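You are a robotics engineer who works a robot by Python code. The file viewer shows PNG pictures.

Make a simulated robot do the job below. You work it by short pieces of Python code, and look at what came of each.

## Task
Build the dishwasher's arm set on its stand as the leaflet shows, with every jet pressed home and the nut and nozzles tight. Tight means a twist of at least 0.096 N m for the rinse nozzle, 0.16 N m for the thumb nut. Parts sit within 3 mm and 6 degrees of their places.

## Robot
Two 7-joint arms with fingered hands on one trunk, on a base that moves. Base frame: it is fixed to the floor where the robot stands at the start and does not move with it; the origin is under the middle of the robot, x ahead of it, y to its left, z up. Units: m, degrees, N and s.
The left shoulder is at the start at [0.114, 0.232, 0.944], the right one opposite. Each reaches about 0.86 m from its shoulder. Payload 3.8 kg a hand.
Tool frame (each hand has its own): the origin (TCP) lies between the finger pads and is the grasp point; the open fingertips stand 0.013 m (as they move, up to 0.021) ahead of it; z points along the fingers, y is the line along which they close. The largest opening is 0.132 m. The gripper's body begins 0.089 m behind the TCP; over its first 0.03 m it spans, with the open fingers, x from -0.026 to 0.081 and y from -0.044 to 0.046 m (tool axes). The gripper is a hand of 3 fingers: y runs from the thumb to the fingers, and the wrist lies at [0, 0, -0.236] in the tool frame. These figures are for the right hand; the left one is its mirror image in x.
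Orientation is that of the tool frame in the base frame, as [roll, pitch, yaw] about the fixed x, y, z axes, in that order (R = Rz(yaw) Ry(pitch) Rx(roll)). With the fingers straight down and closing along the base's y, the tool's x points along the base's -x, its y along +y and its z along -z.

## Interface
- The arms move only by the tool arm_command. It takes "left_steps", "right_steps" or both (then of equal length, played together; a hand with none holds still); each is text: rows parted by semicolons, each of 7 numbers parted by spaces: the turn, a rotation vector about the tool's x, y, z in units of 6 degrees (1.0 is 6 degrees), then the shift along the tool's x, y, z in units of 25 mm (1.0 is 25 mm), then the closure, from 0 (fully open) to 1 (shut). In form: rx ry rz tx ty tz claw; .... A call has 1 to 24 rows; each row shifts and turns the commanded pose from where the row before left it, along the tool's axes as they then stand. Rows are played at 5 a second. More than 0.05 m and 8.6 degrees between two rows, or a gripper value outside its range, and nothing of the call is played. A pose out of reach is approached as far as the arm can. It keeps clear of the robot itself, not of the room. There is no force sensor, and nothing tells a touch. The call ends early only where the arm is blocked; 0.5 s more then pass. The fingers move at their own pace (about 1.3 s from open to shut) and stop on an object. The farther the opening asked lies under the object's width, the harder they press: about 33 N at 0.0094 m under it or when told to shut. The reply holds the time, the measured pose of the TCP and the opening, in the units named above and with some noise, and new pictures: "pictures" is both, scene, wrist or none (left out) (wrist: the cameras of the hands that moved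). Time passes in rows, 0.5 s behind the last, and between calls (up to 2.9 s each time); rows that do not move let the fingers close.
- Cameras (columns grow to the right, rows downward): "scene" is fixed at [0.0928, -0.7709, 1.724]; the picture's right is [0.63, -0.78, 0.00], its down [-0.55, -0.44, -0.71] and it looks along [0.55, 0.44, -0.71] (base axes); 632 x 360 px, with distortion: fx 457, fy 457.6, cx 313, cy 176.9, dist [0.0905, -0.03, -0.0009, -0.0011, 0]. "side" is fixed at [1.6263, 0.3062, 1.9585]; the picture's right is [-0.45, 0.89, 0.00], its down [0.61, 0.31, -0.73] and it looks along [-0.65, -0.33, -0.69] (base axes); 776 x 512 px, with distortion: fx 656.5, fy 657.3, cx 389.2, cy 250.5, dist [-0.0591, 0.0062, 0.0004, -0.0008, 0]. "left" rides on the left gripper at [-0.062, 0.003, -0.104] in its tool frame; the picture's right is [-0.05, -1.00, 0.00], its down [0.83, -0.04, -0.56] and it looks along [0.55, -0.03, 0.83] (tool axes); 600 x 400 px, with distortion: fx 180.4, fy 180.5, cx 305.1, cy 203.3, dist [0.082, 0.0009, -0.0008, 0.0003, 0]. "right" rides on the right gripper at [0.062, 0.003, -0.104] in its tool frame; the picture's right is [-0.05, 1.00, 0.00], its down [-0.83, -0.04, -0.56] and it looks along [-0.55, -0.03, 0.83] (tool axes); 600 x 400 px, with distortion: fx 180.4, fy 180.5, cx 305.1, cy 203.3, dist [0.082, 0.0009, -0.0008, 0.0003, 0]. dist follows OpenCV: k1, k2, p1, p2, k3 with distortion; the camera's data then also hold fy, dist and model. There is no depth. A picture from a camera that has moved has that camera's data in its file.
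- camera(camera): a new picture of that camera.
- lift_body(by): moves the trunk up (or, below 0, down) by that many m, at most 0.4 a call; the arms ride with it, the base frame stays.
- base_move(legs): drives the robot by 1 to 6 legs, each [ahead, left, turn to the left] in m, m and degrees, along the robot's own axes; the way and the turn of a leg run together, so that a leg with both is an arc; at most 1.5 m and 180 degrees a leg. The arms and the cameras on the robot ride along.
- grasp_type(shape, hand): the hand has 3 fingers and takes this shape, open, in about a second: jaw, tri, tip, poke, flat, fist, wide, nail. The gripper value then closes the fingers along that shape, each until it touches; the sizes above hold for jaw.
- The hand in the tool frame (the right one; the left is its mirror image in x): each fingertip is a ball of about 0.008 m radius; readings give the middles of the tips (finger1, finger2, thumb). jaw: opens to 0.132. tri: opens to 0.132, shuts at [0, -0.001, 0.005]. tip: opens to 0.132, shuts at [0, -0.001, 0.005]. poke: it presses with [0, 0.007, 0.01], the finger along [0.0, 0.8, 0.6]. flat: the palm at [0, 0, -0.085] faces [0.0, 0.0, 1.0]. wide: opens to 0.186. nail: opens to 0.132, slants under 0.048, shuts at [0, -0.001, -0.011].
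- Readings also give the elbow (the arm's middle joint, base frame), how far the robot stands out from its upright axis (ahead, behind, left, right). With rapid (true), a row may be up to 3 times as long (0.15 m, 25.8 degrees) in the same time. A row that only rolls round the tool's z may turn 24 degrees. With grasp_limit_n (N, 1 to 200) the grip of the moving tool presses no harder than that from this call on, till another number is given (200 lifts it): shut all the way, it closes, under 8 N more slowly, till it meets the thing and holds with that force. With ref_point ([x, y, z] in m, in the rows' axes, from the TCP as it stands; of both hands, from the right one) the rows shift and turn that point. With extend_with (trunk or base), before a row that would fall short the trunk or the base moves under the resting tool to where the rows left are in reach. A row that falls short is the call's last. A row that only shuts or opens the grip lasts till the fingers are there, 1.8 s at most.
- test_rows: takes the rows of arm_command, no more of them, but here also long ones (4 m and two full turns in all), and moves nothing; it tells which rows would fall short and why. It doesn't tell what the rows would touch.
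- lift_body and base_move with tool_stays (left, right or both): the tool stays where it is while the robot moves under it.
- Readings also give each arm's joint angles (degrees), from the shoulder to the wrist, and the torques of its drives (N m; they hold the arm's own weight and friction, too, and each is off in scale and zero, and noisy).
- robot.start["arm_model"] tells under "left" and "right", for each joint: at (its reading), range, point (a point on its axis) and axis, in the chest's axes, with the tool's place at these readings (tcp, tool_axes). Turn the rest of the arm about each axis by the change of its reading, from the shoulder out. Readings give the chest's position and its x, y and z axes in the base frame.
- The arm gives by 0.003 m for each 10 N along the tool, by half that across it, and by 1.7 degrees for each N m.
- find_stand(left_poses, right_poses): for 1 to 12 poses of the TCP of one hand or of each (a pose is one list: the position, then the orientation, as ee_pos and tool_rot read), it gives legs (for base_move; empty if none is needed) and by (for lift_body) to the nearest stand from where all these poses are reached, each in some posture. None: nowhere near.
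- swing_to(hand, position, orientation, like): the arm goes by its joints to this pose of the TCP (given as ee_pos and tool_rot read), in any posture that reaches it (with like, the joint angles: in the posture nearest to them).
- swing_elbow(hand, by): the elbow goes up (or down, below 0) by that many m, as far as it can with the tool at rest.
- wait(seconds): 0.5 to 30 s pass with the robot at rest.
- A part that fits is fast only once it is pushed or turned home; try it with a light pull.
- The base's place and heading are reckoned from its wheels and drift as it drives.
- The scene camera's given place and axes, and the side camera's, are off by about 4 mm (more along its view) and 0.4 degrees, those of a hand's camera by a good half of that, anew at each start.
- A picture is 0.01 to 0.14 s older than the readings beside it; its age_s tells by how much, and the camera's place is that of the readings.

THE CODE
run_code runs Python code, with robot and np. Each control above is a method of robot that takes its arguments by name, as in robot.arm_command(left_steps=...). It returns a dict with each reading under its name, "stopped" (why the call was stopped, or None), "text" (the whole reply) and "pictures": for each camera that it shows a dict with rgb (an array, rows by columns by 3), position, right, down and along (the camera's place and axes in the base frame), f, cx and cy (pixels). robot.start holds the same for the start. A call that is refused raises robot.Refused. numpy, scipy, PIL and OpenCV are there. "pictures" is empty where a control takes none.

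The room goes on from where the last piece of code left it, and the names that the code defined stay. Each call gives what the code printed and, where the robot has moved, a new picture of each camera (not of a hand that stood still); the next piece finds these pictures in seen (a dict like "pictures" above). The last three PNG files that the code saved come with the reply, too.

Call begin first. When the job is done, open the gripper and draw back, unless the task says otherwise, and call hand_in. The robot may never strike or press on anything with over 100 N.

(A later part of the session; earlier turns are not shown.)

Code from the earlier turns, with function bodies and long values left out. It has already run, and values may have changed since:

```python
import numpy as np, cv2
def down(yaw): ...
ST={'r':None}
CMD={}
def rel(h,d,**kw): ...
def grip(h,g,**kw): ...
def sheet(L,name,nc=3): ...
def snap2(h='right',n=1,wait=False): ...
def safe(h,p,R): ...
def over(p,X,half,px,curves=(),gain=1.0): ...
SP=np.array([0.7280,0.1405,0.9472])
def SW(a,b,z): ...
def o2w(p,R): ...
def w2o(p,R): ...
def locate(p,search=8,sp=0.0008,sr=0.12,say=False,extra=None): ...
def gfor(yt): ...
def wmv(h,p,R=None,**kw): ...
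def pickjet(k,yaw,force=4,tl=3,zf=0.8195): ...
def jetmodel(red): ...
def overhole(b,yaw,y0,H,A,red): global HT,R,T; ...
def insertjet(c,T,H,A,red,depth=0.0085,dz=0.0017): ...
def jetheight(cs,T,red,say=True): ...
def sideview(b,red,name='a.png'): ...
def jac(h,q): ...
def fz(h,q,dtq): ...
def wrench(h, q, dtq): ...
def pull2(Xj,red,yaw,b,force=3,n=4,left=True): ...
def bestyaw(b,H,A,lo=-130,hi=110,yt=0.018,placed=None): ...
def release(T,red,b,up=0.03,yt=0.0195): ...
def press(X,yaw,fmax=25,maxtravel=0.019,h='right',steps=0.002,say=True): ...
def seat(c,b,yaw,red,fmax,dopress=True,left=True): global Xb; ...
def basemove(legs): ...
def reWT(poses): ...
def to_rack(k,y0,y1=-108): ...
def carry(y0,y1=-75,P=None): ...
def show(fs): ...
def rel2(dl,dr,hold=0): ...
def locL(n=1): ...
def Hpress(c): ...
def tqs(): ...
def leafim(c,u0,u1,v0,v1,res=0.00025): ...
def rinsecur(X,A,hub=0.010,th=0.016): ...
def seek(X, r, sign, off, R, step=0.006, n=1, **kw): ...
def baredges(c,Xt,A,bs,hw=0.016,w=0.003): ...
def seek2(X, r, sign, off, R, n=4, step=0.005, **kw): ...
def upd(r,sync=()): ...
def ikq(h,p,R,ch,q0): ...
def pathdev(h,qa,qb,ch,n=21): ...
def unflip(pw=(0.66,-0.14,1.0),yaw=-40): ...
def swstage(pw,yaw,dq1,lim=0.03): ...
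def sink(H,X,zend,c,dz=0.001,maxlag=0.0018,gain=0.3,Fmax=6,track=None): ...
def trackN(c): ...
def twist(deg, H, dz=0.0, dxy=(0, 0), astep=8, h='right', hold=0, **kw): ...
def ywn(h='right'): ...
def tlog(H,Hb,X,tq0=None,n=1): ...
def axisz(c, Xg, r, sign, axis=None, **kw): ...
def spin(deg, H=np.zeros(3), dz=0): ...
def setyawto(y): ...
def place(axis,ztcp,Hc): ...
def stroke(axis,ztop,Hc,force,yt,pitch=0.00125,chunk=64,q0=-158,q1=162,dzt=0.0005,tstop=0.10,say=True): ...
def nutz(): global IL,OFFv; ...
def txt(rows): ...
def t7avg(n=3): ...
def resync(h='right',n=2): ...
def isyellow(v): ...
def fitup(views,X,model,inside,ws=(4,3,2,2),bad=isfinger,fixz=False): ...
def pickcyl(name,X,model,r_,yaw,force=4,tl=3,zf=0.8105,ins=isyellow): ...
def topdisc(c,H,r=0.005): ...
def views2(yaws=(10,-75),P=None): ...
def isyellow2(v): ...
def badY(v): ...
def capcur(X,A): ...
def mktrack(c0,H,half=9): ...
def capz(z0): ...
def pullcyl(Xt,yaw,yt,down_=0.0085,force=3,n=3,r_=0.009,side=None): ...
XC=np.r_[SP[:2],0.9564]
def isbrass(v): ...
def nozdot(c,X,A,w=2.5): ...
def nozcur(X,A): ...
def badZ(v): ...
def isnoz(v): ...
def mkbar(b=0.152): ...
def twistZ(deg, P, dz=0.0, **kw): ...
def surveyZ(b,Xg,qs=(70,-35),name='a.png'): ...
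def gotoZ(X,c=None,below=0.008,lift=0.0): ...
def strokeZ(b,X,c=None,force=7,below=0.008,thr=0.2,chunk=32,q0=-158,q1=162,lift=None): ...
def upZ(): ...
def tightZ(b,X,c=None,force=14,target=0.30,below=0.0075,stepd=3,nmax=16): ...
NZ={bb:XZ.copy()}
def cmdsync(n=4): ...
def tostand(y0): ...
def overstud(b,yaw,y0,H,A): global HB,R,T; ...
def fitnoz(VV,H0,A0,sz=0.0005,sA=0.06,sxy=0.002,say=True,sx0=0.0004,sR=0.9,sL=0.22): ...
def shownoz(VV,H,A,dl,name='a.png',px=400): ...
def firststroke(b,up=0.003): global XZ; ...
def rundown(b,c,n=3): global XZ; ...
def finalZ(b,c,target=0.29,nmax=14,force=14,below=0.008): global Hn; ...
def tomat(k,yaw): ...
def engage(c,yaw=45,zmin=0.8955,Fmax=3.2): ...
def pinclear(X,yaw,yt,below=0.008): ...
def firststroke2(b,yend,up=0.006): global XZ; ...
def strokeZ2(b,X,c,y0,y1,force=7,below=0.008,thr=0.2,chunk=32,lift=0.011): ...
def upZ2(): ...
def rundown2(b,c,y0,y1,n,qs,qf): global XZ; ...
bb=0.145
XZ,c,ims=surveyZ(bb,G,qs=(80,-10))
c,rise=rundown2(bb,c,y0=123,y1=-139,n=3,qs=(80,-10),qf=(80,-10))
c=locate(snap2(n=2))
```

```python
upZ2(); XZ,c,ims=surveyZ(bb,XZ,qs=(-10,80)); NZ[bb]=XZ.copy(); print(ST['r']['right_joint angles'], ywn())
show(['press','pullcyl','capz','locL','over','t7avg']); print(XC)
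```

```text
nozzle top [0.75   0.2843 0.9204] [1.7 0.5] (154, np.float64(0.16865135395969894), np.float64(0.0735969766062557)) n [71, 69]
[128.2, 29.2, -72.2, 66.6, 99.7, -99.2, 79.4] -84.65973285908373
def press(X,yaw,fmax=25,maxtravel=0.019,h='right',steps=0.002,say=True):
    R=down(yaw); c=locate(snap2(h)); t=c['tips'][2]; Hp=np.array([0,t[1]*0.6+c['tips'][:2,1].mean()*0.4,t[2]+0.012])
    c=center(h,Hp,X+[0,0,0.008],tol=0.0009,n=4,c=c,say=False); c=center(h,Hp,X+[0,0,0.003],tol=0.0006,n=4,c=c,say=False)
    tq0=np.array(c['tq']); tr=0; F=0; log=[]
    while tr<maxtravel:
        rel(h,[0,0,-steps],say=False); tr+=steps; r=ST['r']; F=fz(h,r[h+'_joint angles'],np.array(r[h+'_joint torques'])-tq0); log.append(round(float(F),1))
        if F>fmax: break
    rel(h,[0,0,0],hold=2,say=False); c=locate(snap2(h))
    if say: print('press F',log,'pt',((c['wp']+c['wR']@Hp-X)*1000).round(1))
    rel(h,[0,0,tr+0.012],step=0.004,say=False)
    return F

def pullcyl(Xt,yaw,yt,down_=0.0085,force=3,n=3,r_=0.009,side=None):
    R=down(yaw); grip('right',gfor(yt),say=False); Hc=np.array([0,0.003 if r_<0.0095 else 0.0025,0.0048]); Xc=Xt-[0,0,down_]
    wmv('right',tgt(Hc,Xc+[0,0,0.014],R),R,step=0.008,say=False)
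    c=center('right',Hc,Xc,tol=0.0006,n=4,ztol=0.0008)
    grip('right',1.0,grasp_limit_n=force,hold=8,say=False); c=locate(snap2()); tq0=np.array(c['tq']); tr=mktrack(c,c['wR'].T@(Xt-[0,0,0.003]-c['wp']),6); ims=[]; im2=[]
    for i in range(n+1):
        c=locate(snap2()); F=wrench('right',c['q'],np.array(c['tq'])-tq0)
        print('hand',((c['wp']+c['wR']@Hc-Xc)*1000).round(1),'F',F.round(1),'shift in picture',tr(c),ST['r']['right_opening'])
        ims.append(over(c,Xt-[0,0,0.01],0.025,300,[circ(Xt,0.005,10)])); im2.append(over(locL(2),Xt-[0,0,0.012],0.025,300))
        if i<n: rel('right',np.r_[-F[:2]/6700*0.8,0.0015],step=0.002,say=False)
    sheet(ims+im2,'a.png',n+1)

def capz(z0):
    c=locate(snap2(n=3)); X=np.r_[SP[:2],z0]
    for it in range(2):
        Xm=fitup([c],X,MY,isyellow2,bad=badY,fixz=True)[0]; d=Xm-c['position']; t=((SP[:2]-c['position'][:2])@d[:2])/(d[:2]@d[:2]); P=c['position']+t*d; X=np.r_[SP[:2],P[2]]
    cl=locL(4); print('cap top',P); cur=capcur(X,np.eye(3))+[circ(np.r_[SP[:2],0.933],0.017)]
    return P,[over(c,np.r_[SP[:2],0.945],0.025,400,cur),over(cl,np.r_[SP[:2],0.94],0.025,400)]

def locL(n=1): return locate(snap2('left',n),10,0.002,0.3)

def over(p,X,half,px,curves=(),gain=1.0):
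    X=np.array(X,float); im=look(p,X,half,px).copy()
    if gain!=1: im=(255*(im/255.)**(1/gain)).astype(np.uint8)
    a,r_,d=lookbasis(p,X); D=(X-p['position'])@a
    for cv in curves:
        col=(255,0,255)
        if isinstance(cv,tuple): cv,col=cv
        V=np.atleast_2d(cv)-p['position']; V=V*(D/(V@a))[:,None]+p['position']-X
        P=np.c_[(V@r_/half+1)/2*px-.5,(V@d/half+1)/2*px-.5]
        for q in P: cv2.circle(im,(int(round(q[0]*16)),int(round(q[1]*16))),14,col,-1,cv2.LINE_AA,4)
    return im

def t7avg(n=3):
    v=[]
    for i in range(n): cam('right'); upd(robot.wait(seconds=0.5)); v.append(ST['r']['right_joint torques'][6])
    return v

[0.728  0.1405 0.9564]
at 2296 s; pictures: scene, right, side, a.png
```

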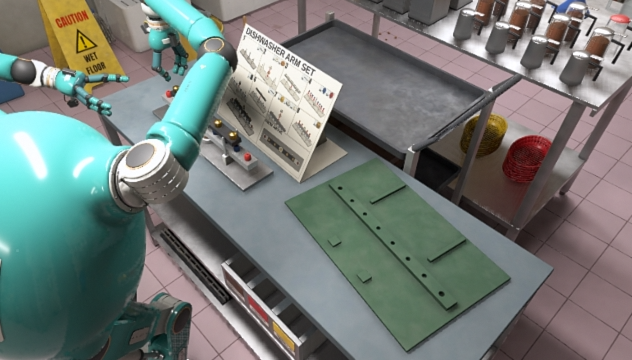

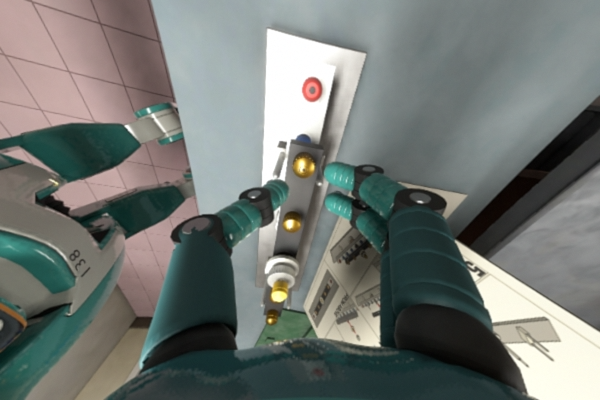

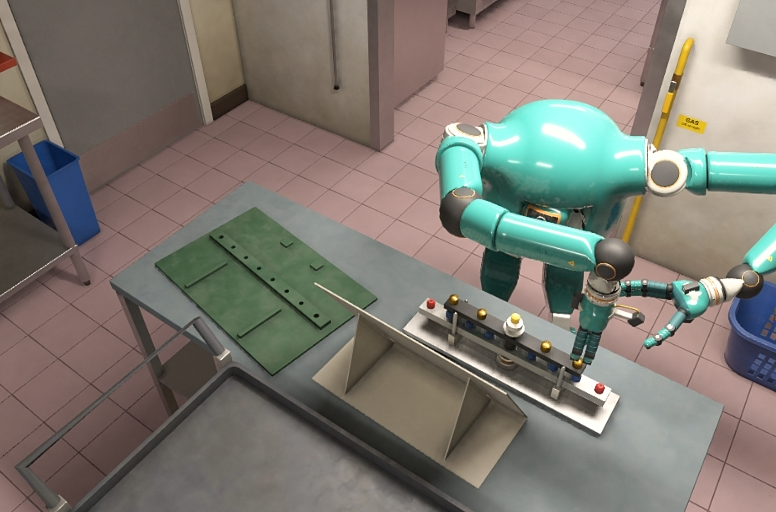

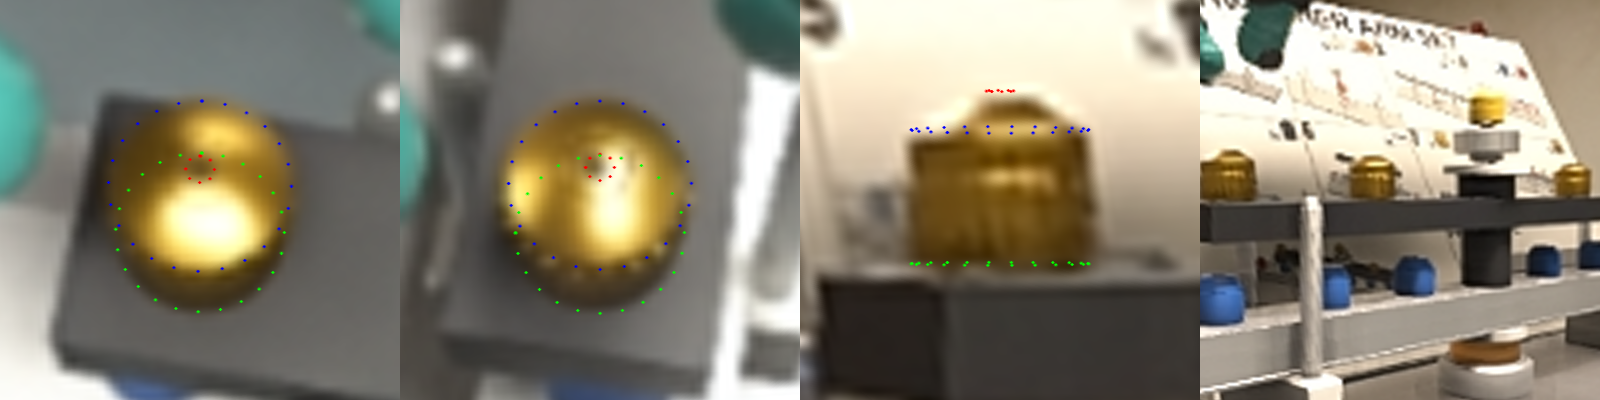

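```python
p0=o2w(*CMD['right'])[0]
wmv('right',[p0[0],p0[1],1.01],step=0.02,say=False)
R_=down(-40)
wmv('right',[XC[0]-0.002,XC[1],1.005],R_,step=0.025)
P,ims1=capz(0.9562)
grip('right',1.0,grasp_limit_n=33,hold=3); press(XC,-40,fmax=18,maxtravel=0.022)
rel('right',[0,0,0.012],say=False)
pullcyl(XC,-40,0.021,down_=0.0095)
sheet(ims1,'b.png',2)
```

```text
right t=2298.8 p=[0.7296 0.1331 1.0096] rpy=[-180.    -0.2  140.1] open=0.025 q=[125.5, 56.4, -66.2, 99.4, 108.0, -102.8, 42.2] err_mm=[ 3.1 -6.5  4.2] errdeg=[0.1 0.2 0.1]
cap top [0.7278 0.1403 0.9573]
right t=2300.7 p=[0.7297 0.1336 1.0098] rpy=[-180.     0.   139.9] open=0.0 q=[125.6, 56.2, -66.3, 99.2, 108.0, -102.9, 42.3] err_mm=[ 3.2 -6.   4.4] errdeg=[-0.   0.  -0.1]
press F [0.8, 0.3, 2.7, 5.7, 10.8, 12.6, 16.3, 20.2] pt [-0.7 -0.9 -3.4]
center [6.5, 0.49] err [ 0.42 -0.25 -0.1 ] n 79 res 0.08
hand [-0.6  0.2 -0. ] F [0. 0. 0.] shift in picture (0.0, 0.0, 0.98) 0.0099
hand [-0.6  0.1  0.7] F [-0.1 -0.5  3.2] shift in picture (-0.2, -0.8, 0.98) 0.0098
hand [-0.8  0.1  2.4] F [-0.2 -0.2  4.1] shift in picture (-0.4, -1.8, 0.94) 0.0096
hand [-0.7  0.1  3.7] F [-0.  -0.   3.5] shift in picture (-0.4, -2.8, 0.92) 0.0095
at 2320 s; pictures: scene, right, side, a.png, b.png
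```

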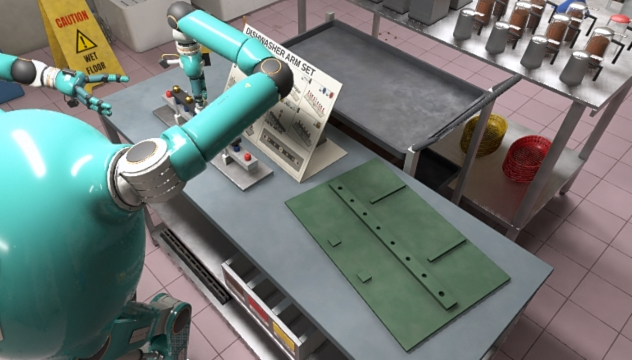

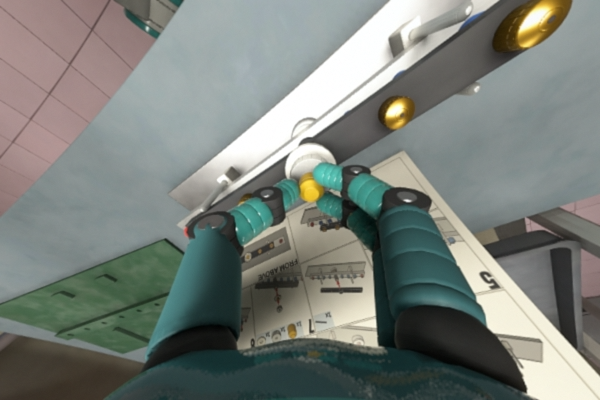

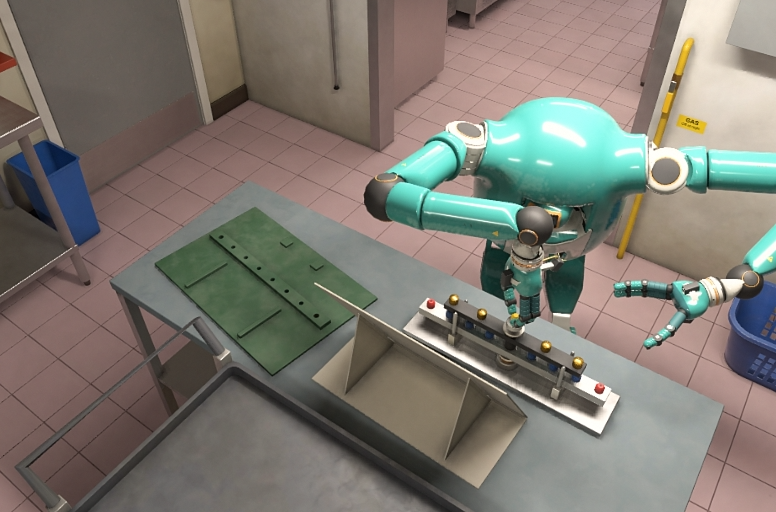

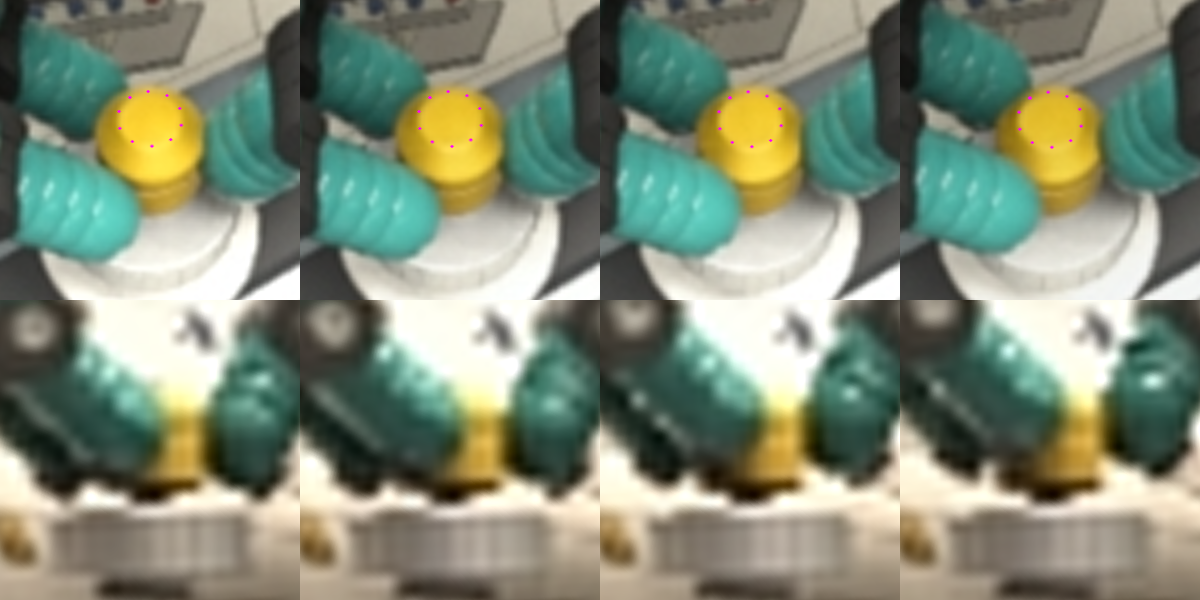

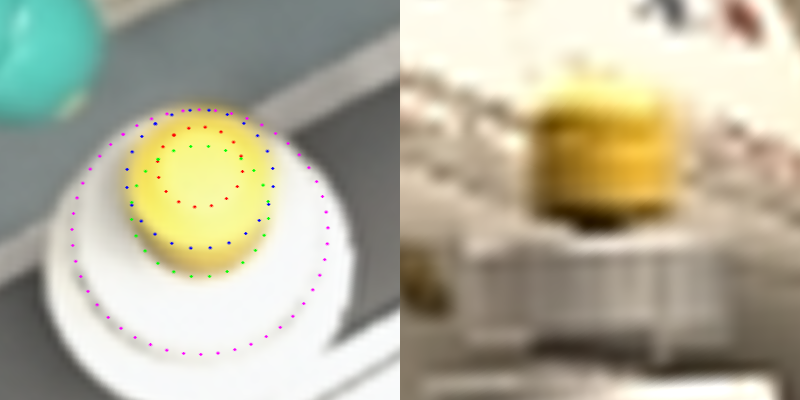

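```python
grip('right',gfor(0.023),say=False,hold=2); rel('right',[0,0,0.012],step=0.004,say=False); rel('right',[0,0,0.04],step=0.012,say=False)
P,ims1=capz(0.9562)
s=robot.camera(camera='scene')['pictures']['scene']['rgb']
from PIL import Image
Image.fromarray(s[0:200,140:360]).resize((1100,1000),Image.LANCZOS).save('c.png')
sheet(ims1,'b.png',2)
import os,glob
print(os.getcwd(),sorted(glob.glob('*.png')))
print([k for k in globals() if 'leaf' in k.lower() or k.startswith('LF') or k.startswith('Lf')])
```

```text
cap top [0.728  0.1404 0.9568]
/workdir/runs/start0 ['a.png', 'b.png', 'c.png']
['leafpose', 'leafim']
at 2323 s; pictures: scene, right, side, c.png, b.png
```

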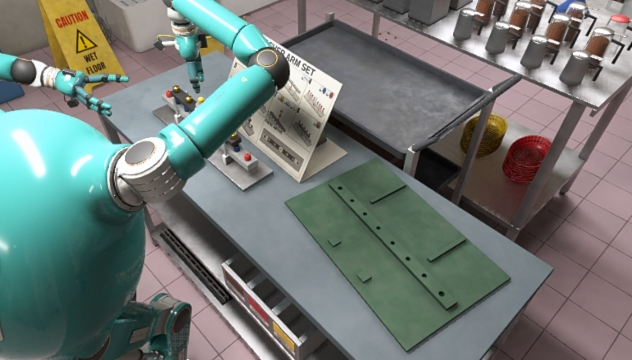

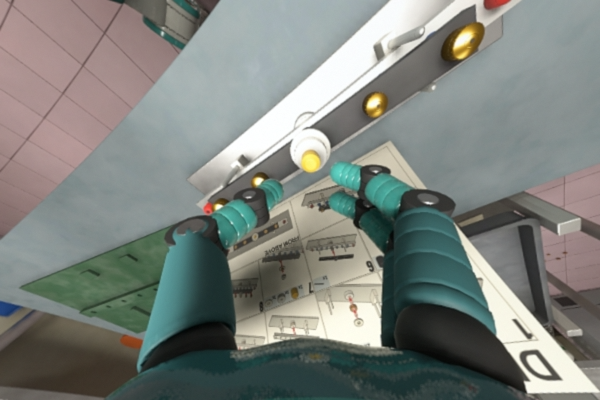

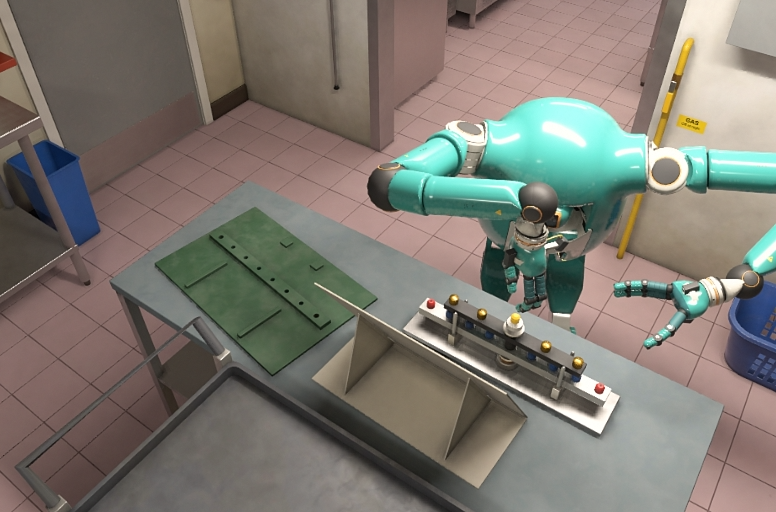

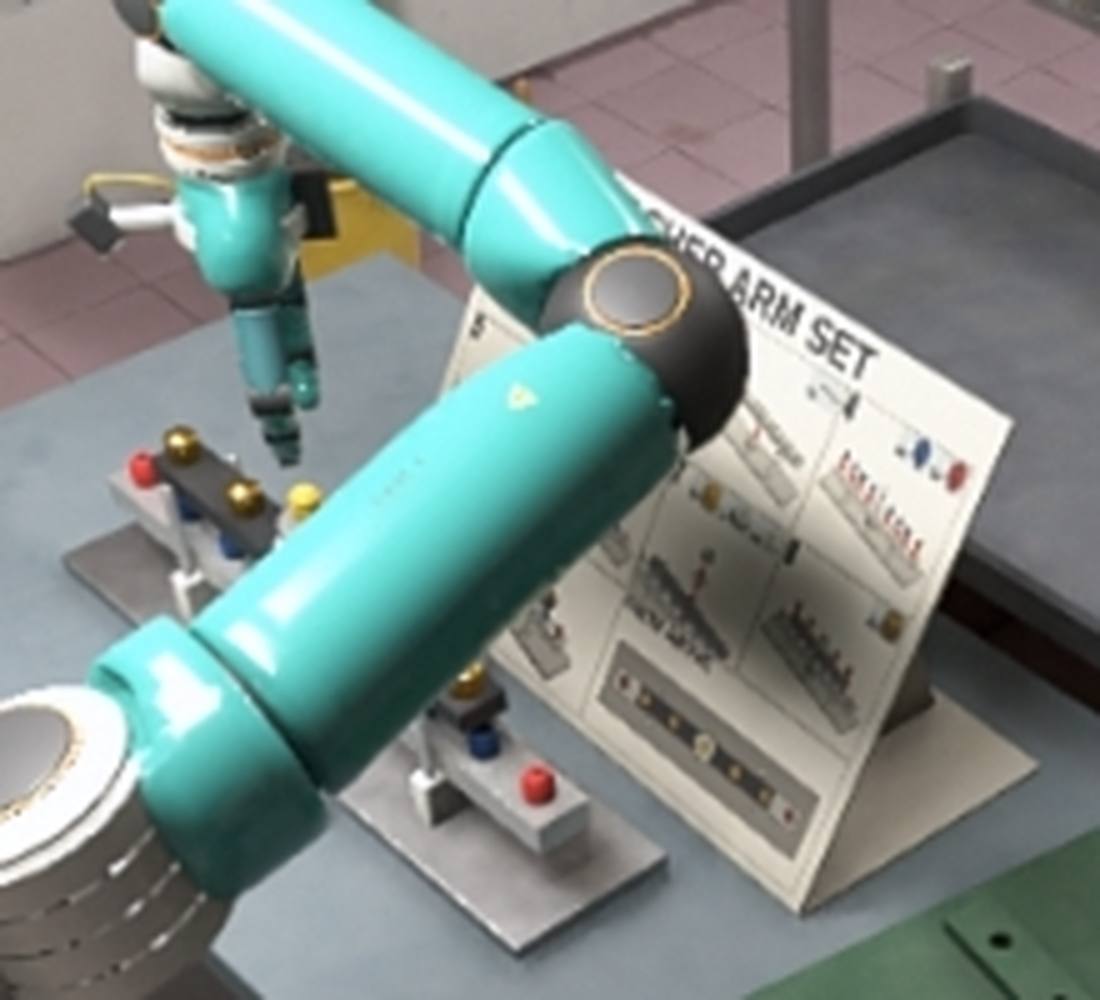

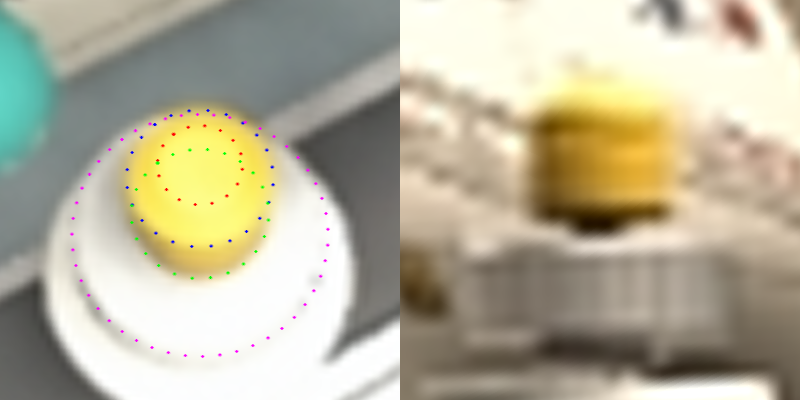

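```python
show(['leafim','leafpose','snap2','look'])
cl=locL(6)
ims=[over(cl,np.r_[SP[:2],0.925],0.04,600),over(cl,np.r_[SP[:2],0.86],0.05,600),over(cl,np.r_[SW(0,0.14,0)[:2],0.88],0.07,600)]
sheet(ims,'a.png',3)
```

```text
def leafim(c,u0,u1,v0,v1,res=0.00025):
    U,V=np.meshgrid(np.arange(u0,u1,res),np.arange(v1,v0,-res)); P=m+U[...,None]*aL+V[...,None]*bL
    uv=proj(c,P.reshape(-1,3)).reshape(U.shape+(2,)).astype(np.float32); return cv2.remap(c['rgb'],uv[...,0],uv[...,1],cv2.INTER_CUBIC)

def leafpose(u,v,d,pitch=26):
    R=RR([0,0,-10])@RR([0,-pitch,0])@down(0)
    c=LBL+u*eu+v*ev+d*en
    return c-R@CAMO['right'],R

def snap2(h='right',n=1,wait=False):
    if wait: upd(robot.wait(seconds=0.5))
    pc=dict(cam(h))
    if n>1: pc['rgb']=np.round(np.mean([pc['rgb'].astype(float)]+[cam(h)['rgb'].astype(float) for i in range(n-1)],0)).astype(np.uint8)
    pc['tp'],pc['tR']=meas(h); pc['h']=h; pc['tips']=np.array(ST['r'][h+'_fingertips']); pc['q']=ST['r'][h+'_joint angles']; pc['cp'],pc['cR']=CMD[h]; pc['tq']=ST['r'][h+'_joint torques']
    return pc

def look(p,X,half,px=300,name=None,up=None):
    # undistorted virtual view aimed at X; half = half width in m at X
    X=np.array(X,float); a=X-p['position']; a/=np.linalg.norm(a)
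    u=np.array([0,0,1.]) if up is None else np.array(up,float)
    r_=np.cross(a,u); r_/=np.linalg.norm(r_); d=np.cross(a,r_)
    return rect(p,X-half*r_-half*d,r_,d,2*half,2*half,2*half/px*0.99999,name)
at 2323 s; pictures: a.png
```

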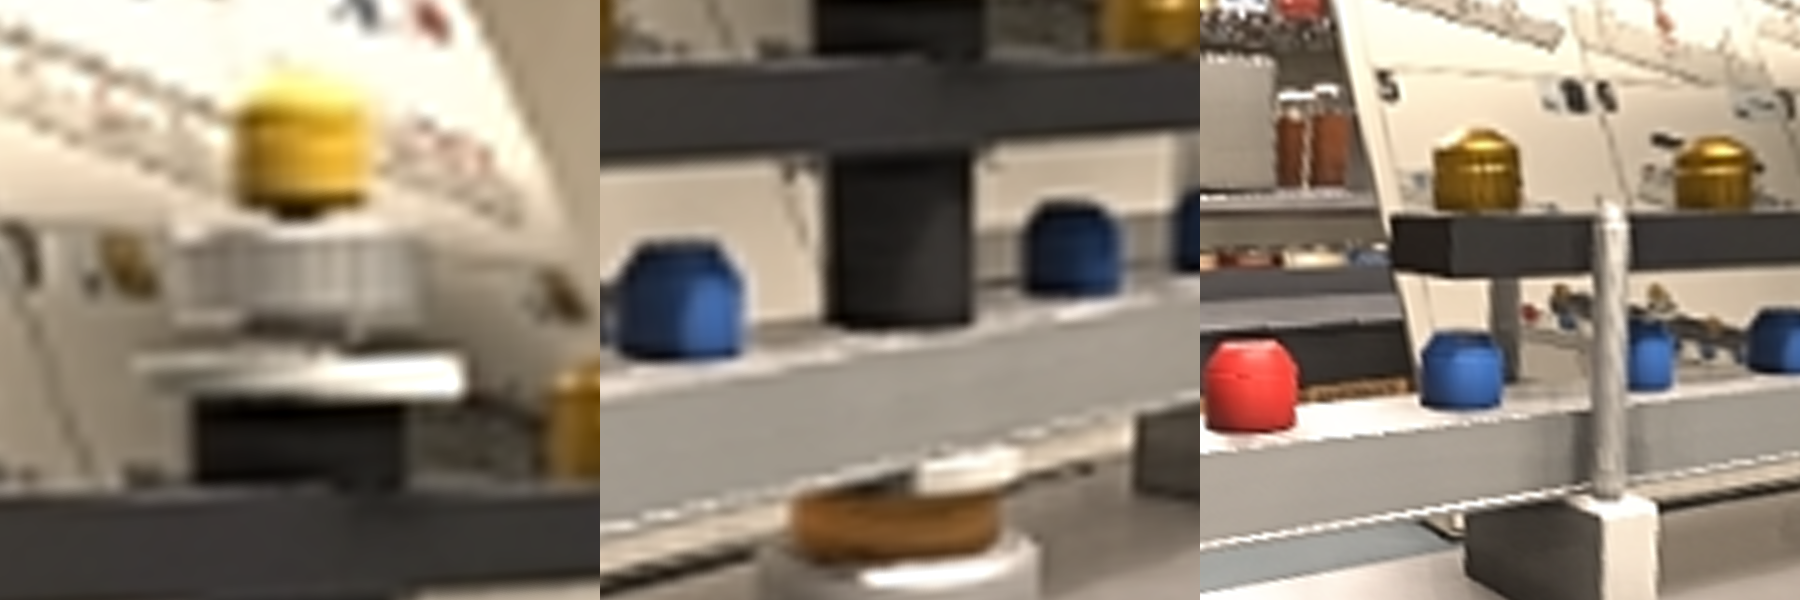

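```python
p0,R0=o2w(*CMD['right'])
wmv('right',[p0[0]-0.03,p0[1]-0.01,1.06],step=0.02)
tp=np.array([0.60,-0.06,1.08])
if safe('right',*w2o(tp,down(-20))): wmv('right',tp,down(-20),step=0.03)
grip('right',0.0,grasp_limit_n=200,hold=6)
pl,Rl=o2w(*CMD['left']); print(pl,Rl[:,2])
tl=pl+np.array([-0.03,0.06,0.08])
if safe('left',*w2o(tl,Rl)): wmv('left',tl,Rl,step=0.02)
s=robot.camera(camera='side')['pictures']['side']['rgb']
Image.fromarray(s[270:450,385:635]).resize((1250,900),Image.LANCZOS).save('a.png')
s=robot.camera(camera='scene')['pictures']['scene']['rgb']
Image.fromarray(s[0:200,140:360]).resize((1100,1000),Image.LANCZOS).save('b.png')
```

```text
right t=2324.8 p=[0.6977 0.1264 1.0636] rpy=[180.   -0.1 140. ] open=0.031 q=[135.8, 58.3, -69.6, 100.3, 116.9, -103.8, 45.1] err_mm=[ 4.2 -6.7  3.2] errdeg=[ 0.1  0.1 -0. ]
right t=2326.9 p=[ 0.6033 -0.0689  1.0848] rpy=[-180.    -0.2  159.8] open=0.0311 q=[132.6, 94.2, -53.9, 130.2, 136.6, -109.1, 25.8] err_mm=[ 2.8 -8.   4.4] errdeg=[ 0.1  0.2 -0.2]
right t=2329.4 p=[ 0.6035 -0.0685  1.0849] rpy=[-179.9   -0.2  159.7] open=0.1313 q=[132.7, 94.0, -54.0, 130.1, 136.6, -109.2, 25.9] err_mm=[ 3.  -7.6  4.5] errdeg=[-0.   0.2 -0.3]
[0.6009 0.3569 0.9373] [ 0.5658 -0.7828 -0.2588]
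left t=2331.1 p=[0.5725 0.4158 1.0185] rpy=[-179.9  -74.8  -54. ] open=0.1304 q=[66.0, 125.4, -57.7, 126.4, 22.6, 46.4, -24.6] err_mm=[ 1.1 -0.2  0.8] errdeg=[0.2 0.1 0.2]
at 2331 s; pictures: scene, right, left, side, a.png, b.png
```

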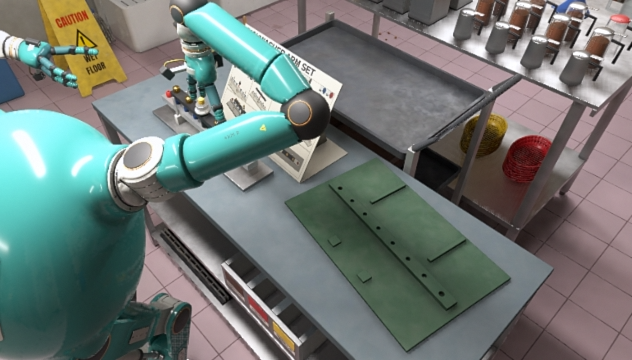

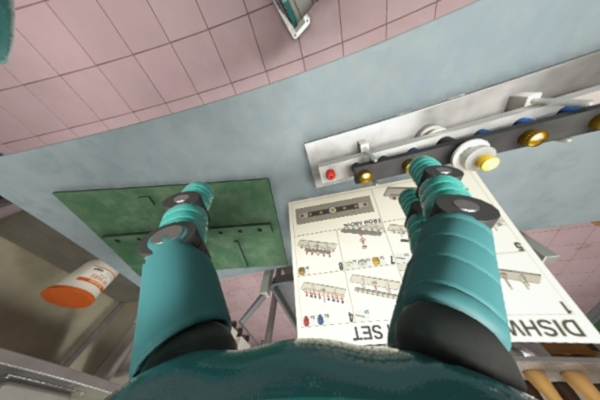

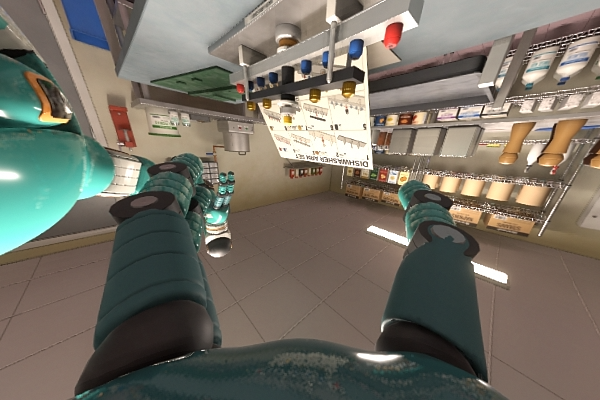

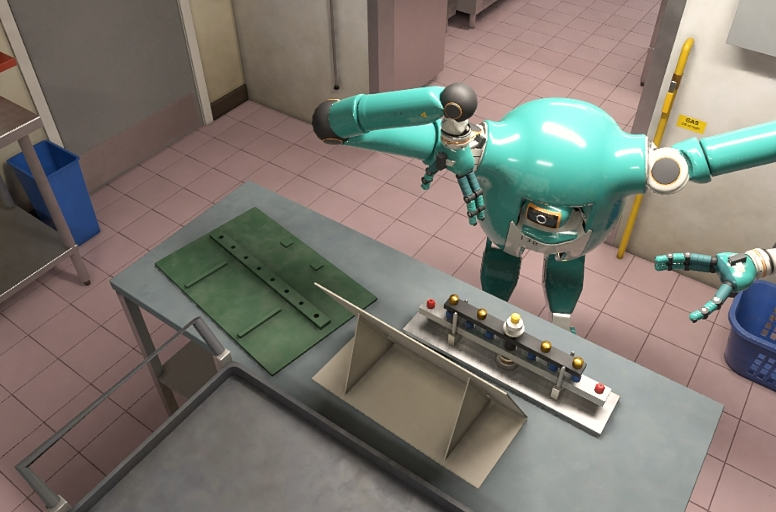

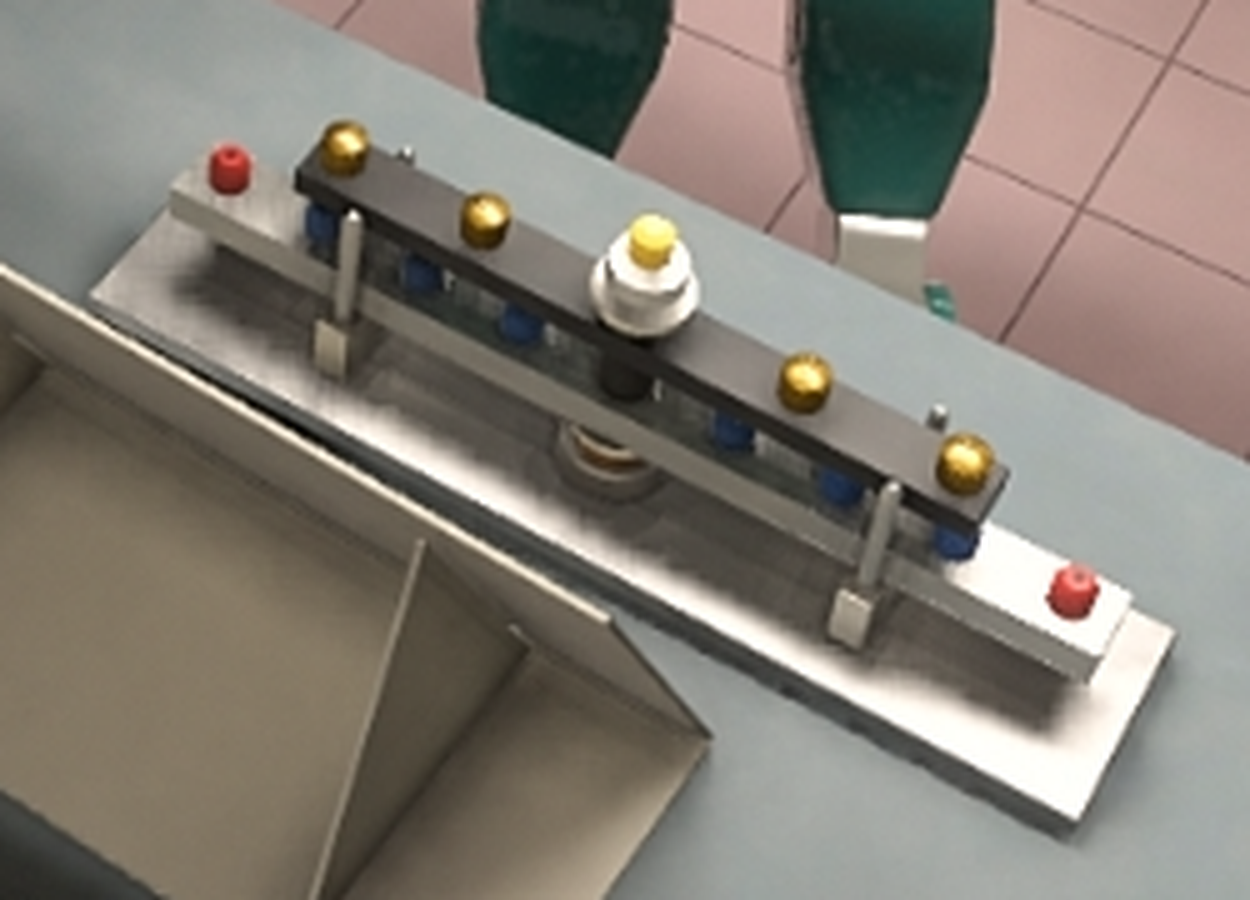

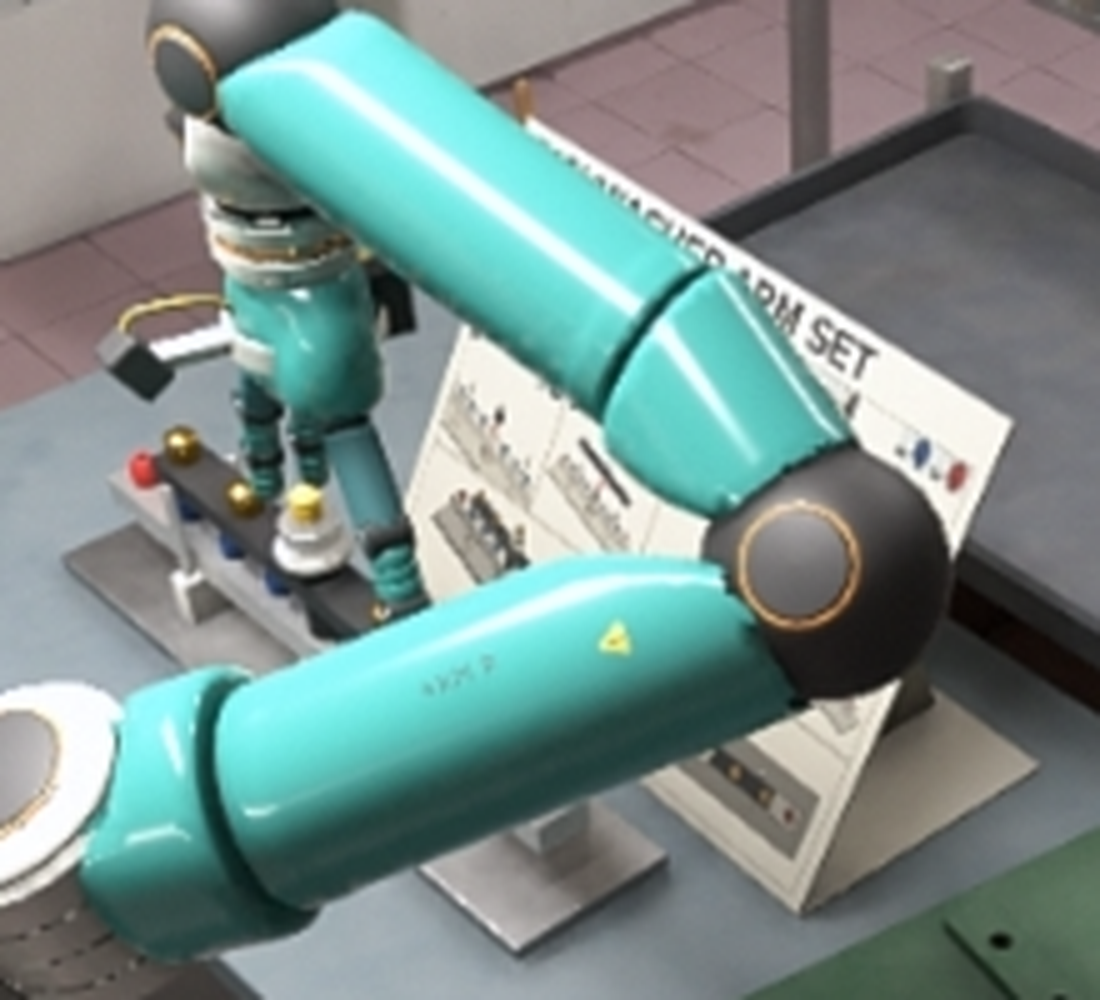

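```python
upd(robot.wait(seconds=2))
rows=[]
for k in ('side','scene'):
    a=robot.start['pictures'][k]['rgb']; b=robot.camera(camera=k)['pictures'][k]['rgb']
    Image.fromarray(np.hstack([a,b])).save('a.png' if k=='side' else 'b.png')
print(ST['r']['right_opening'],ST['r']['left_opening'])
```

```text
0.1313 0.1304
at 2333 s; pictures: scene, side, a.png, b.png
```

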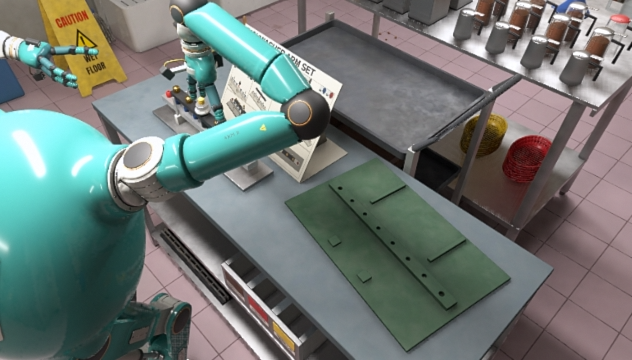

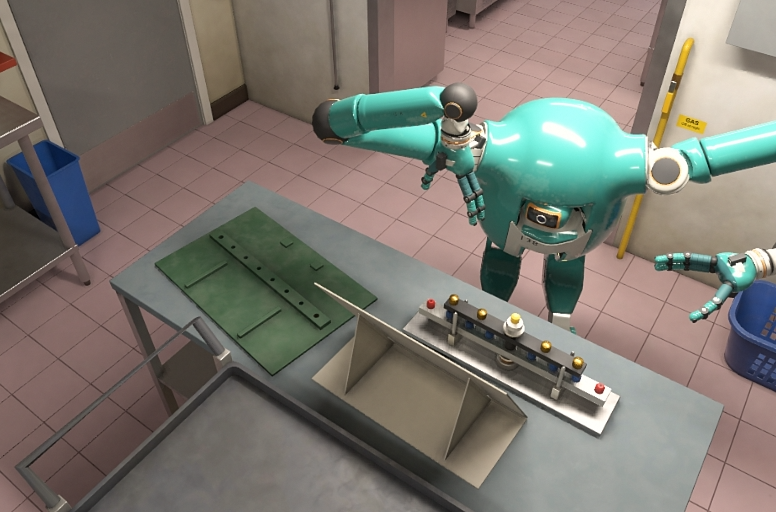

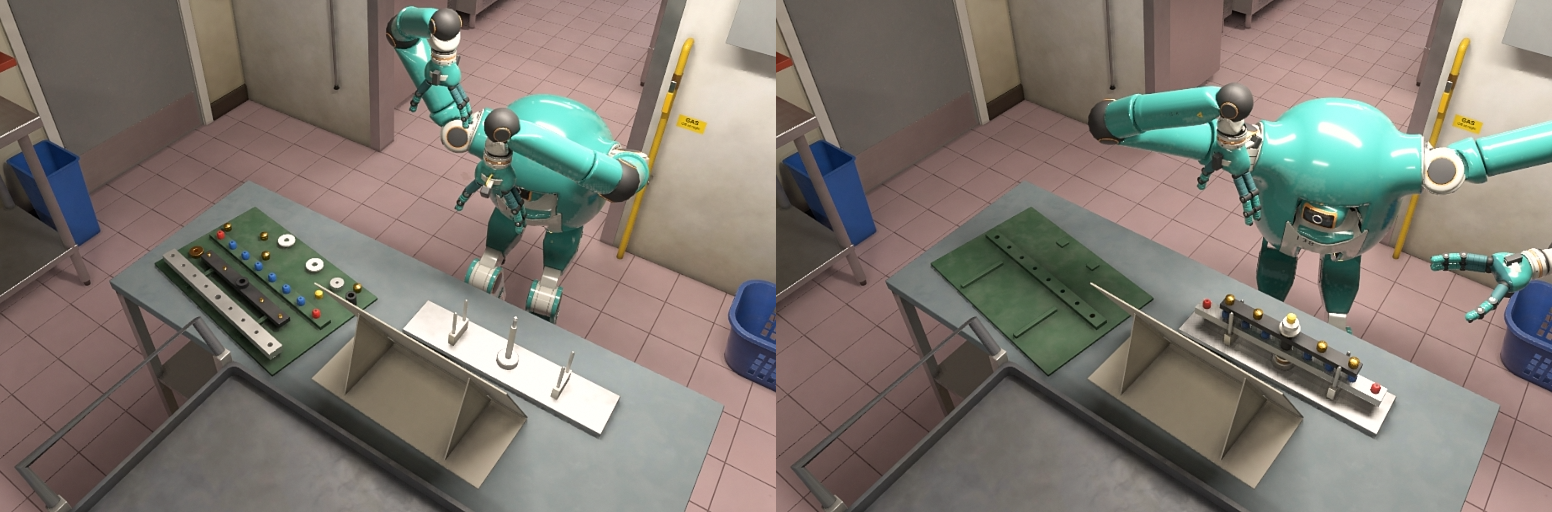

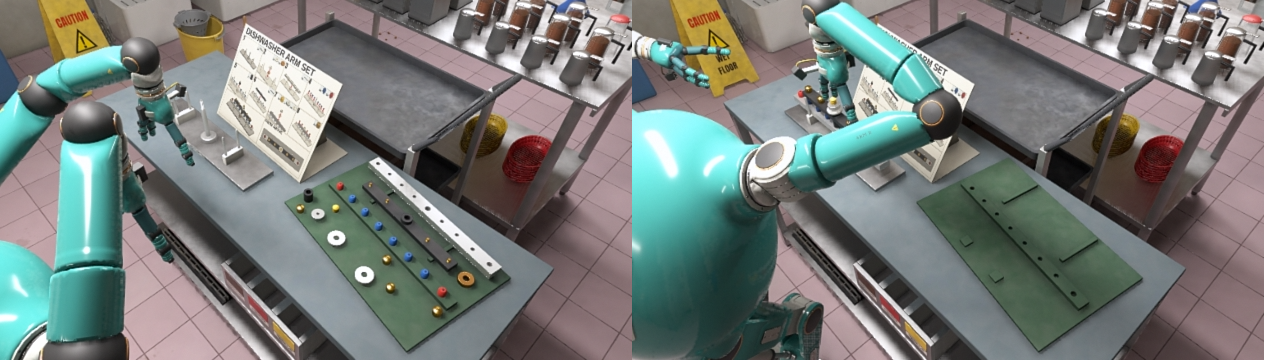

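Request:
hand_in()

```text
Handed in.
```

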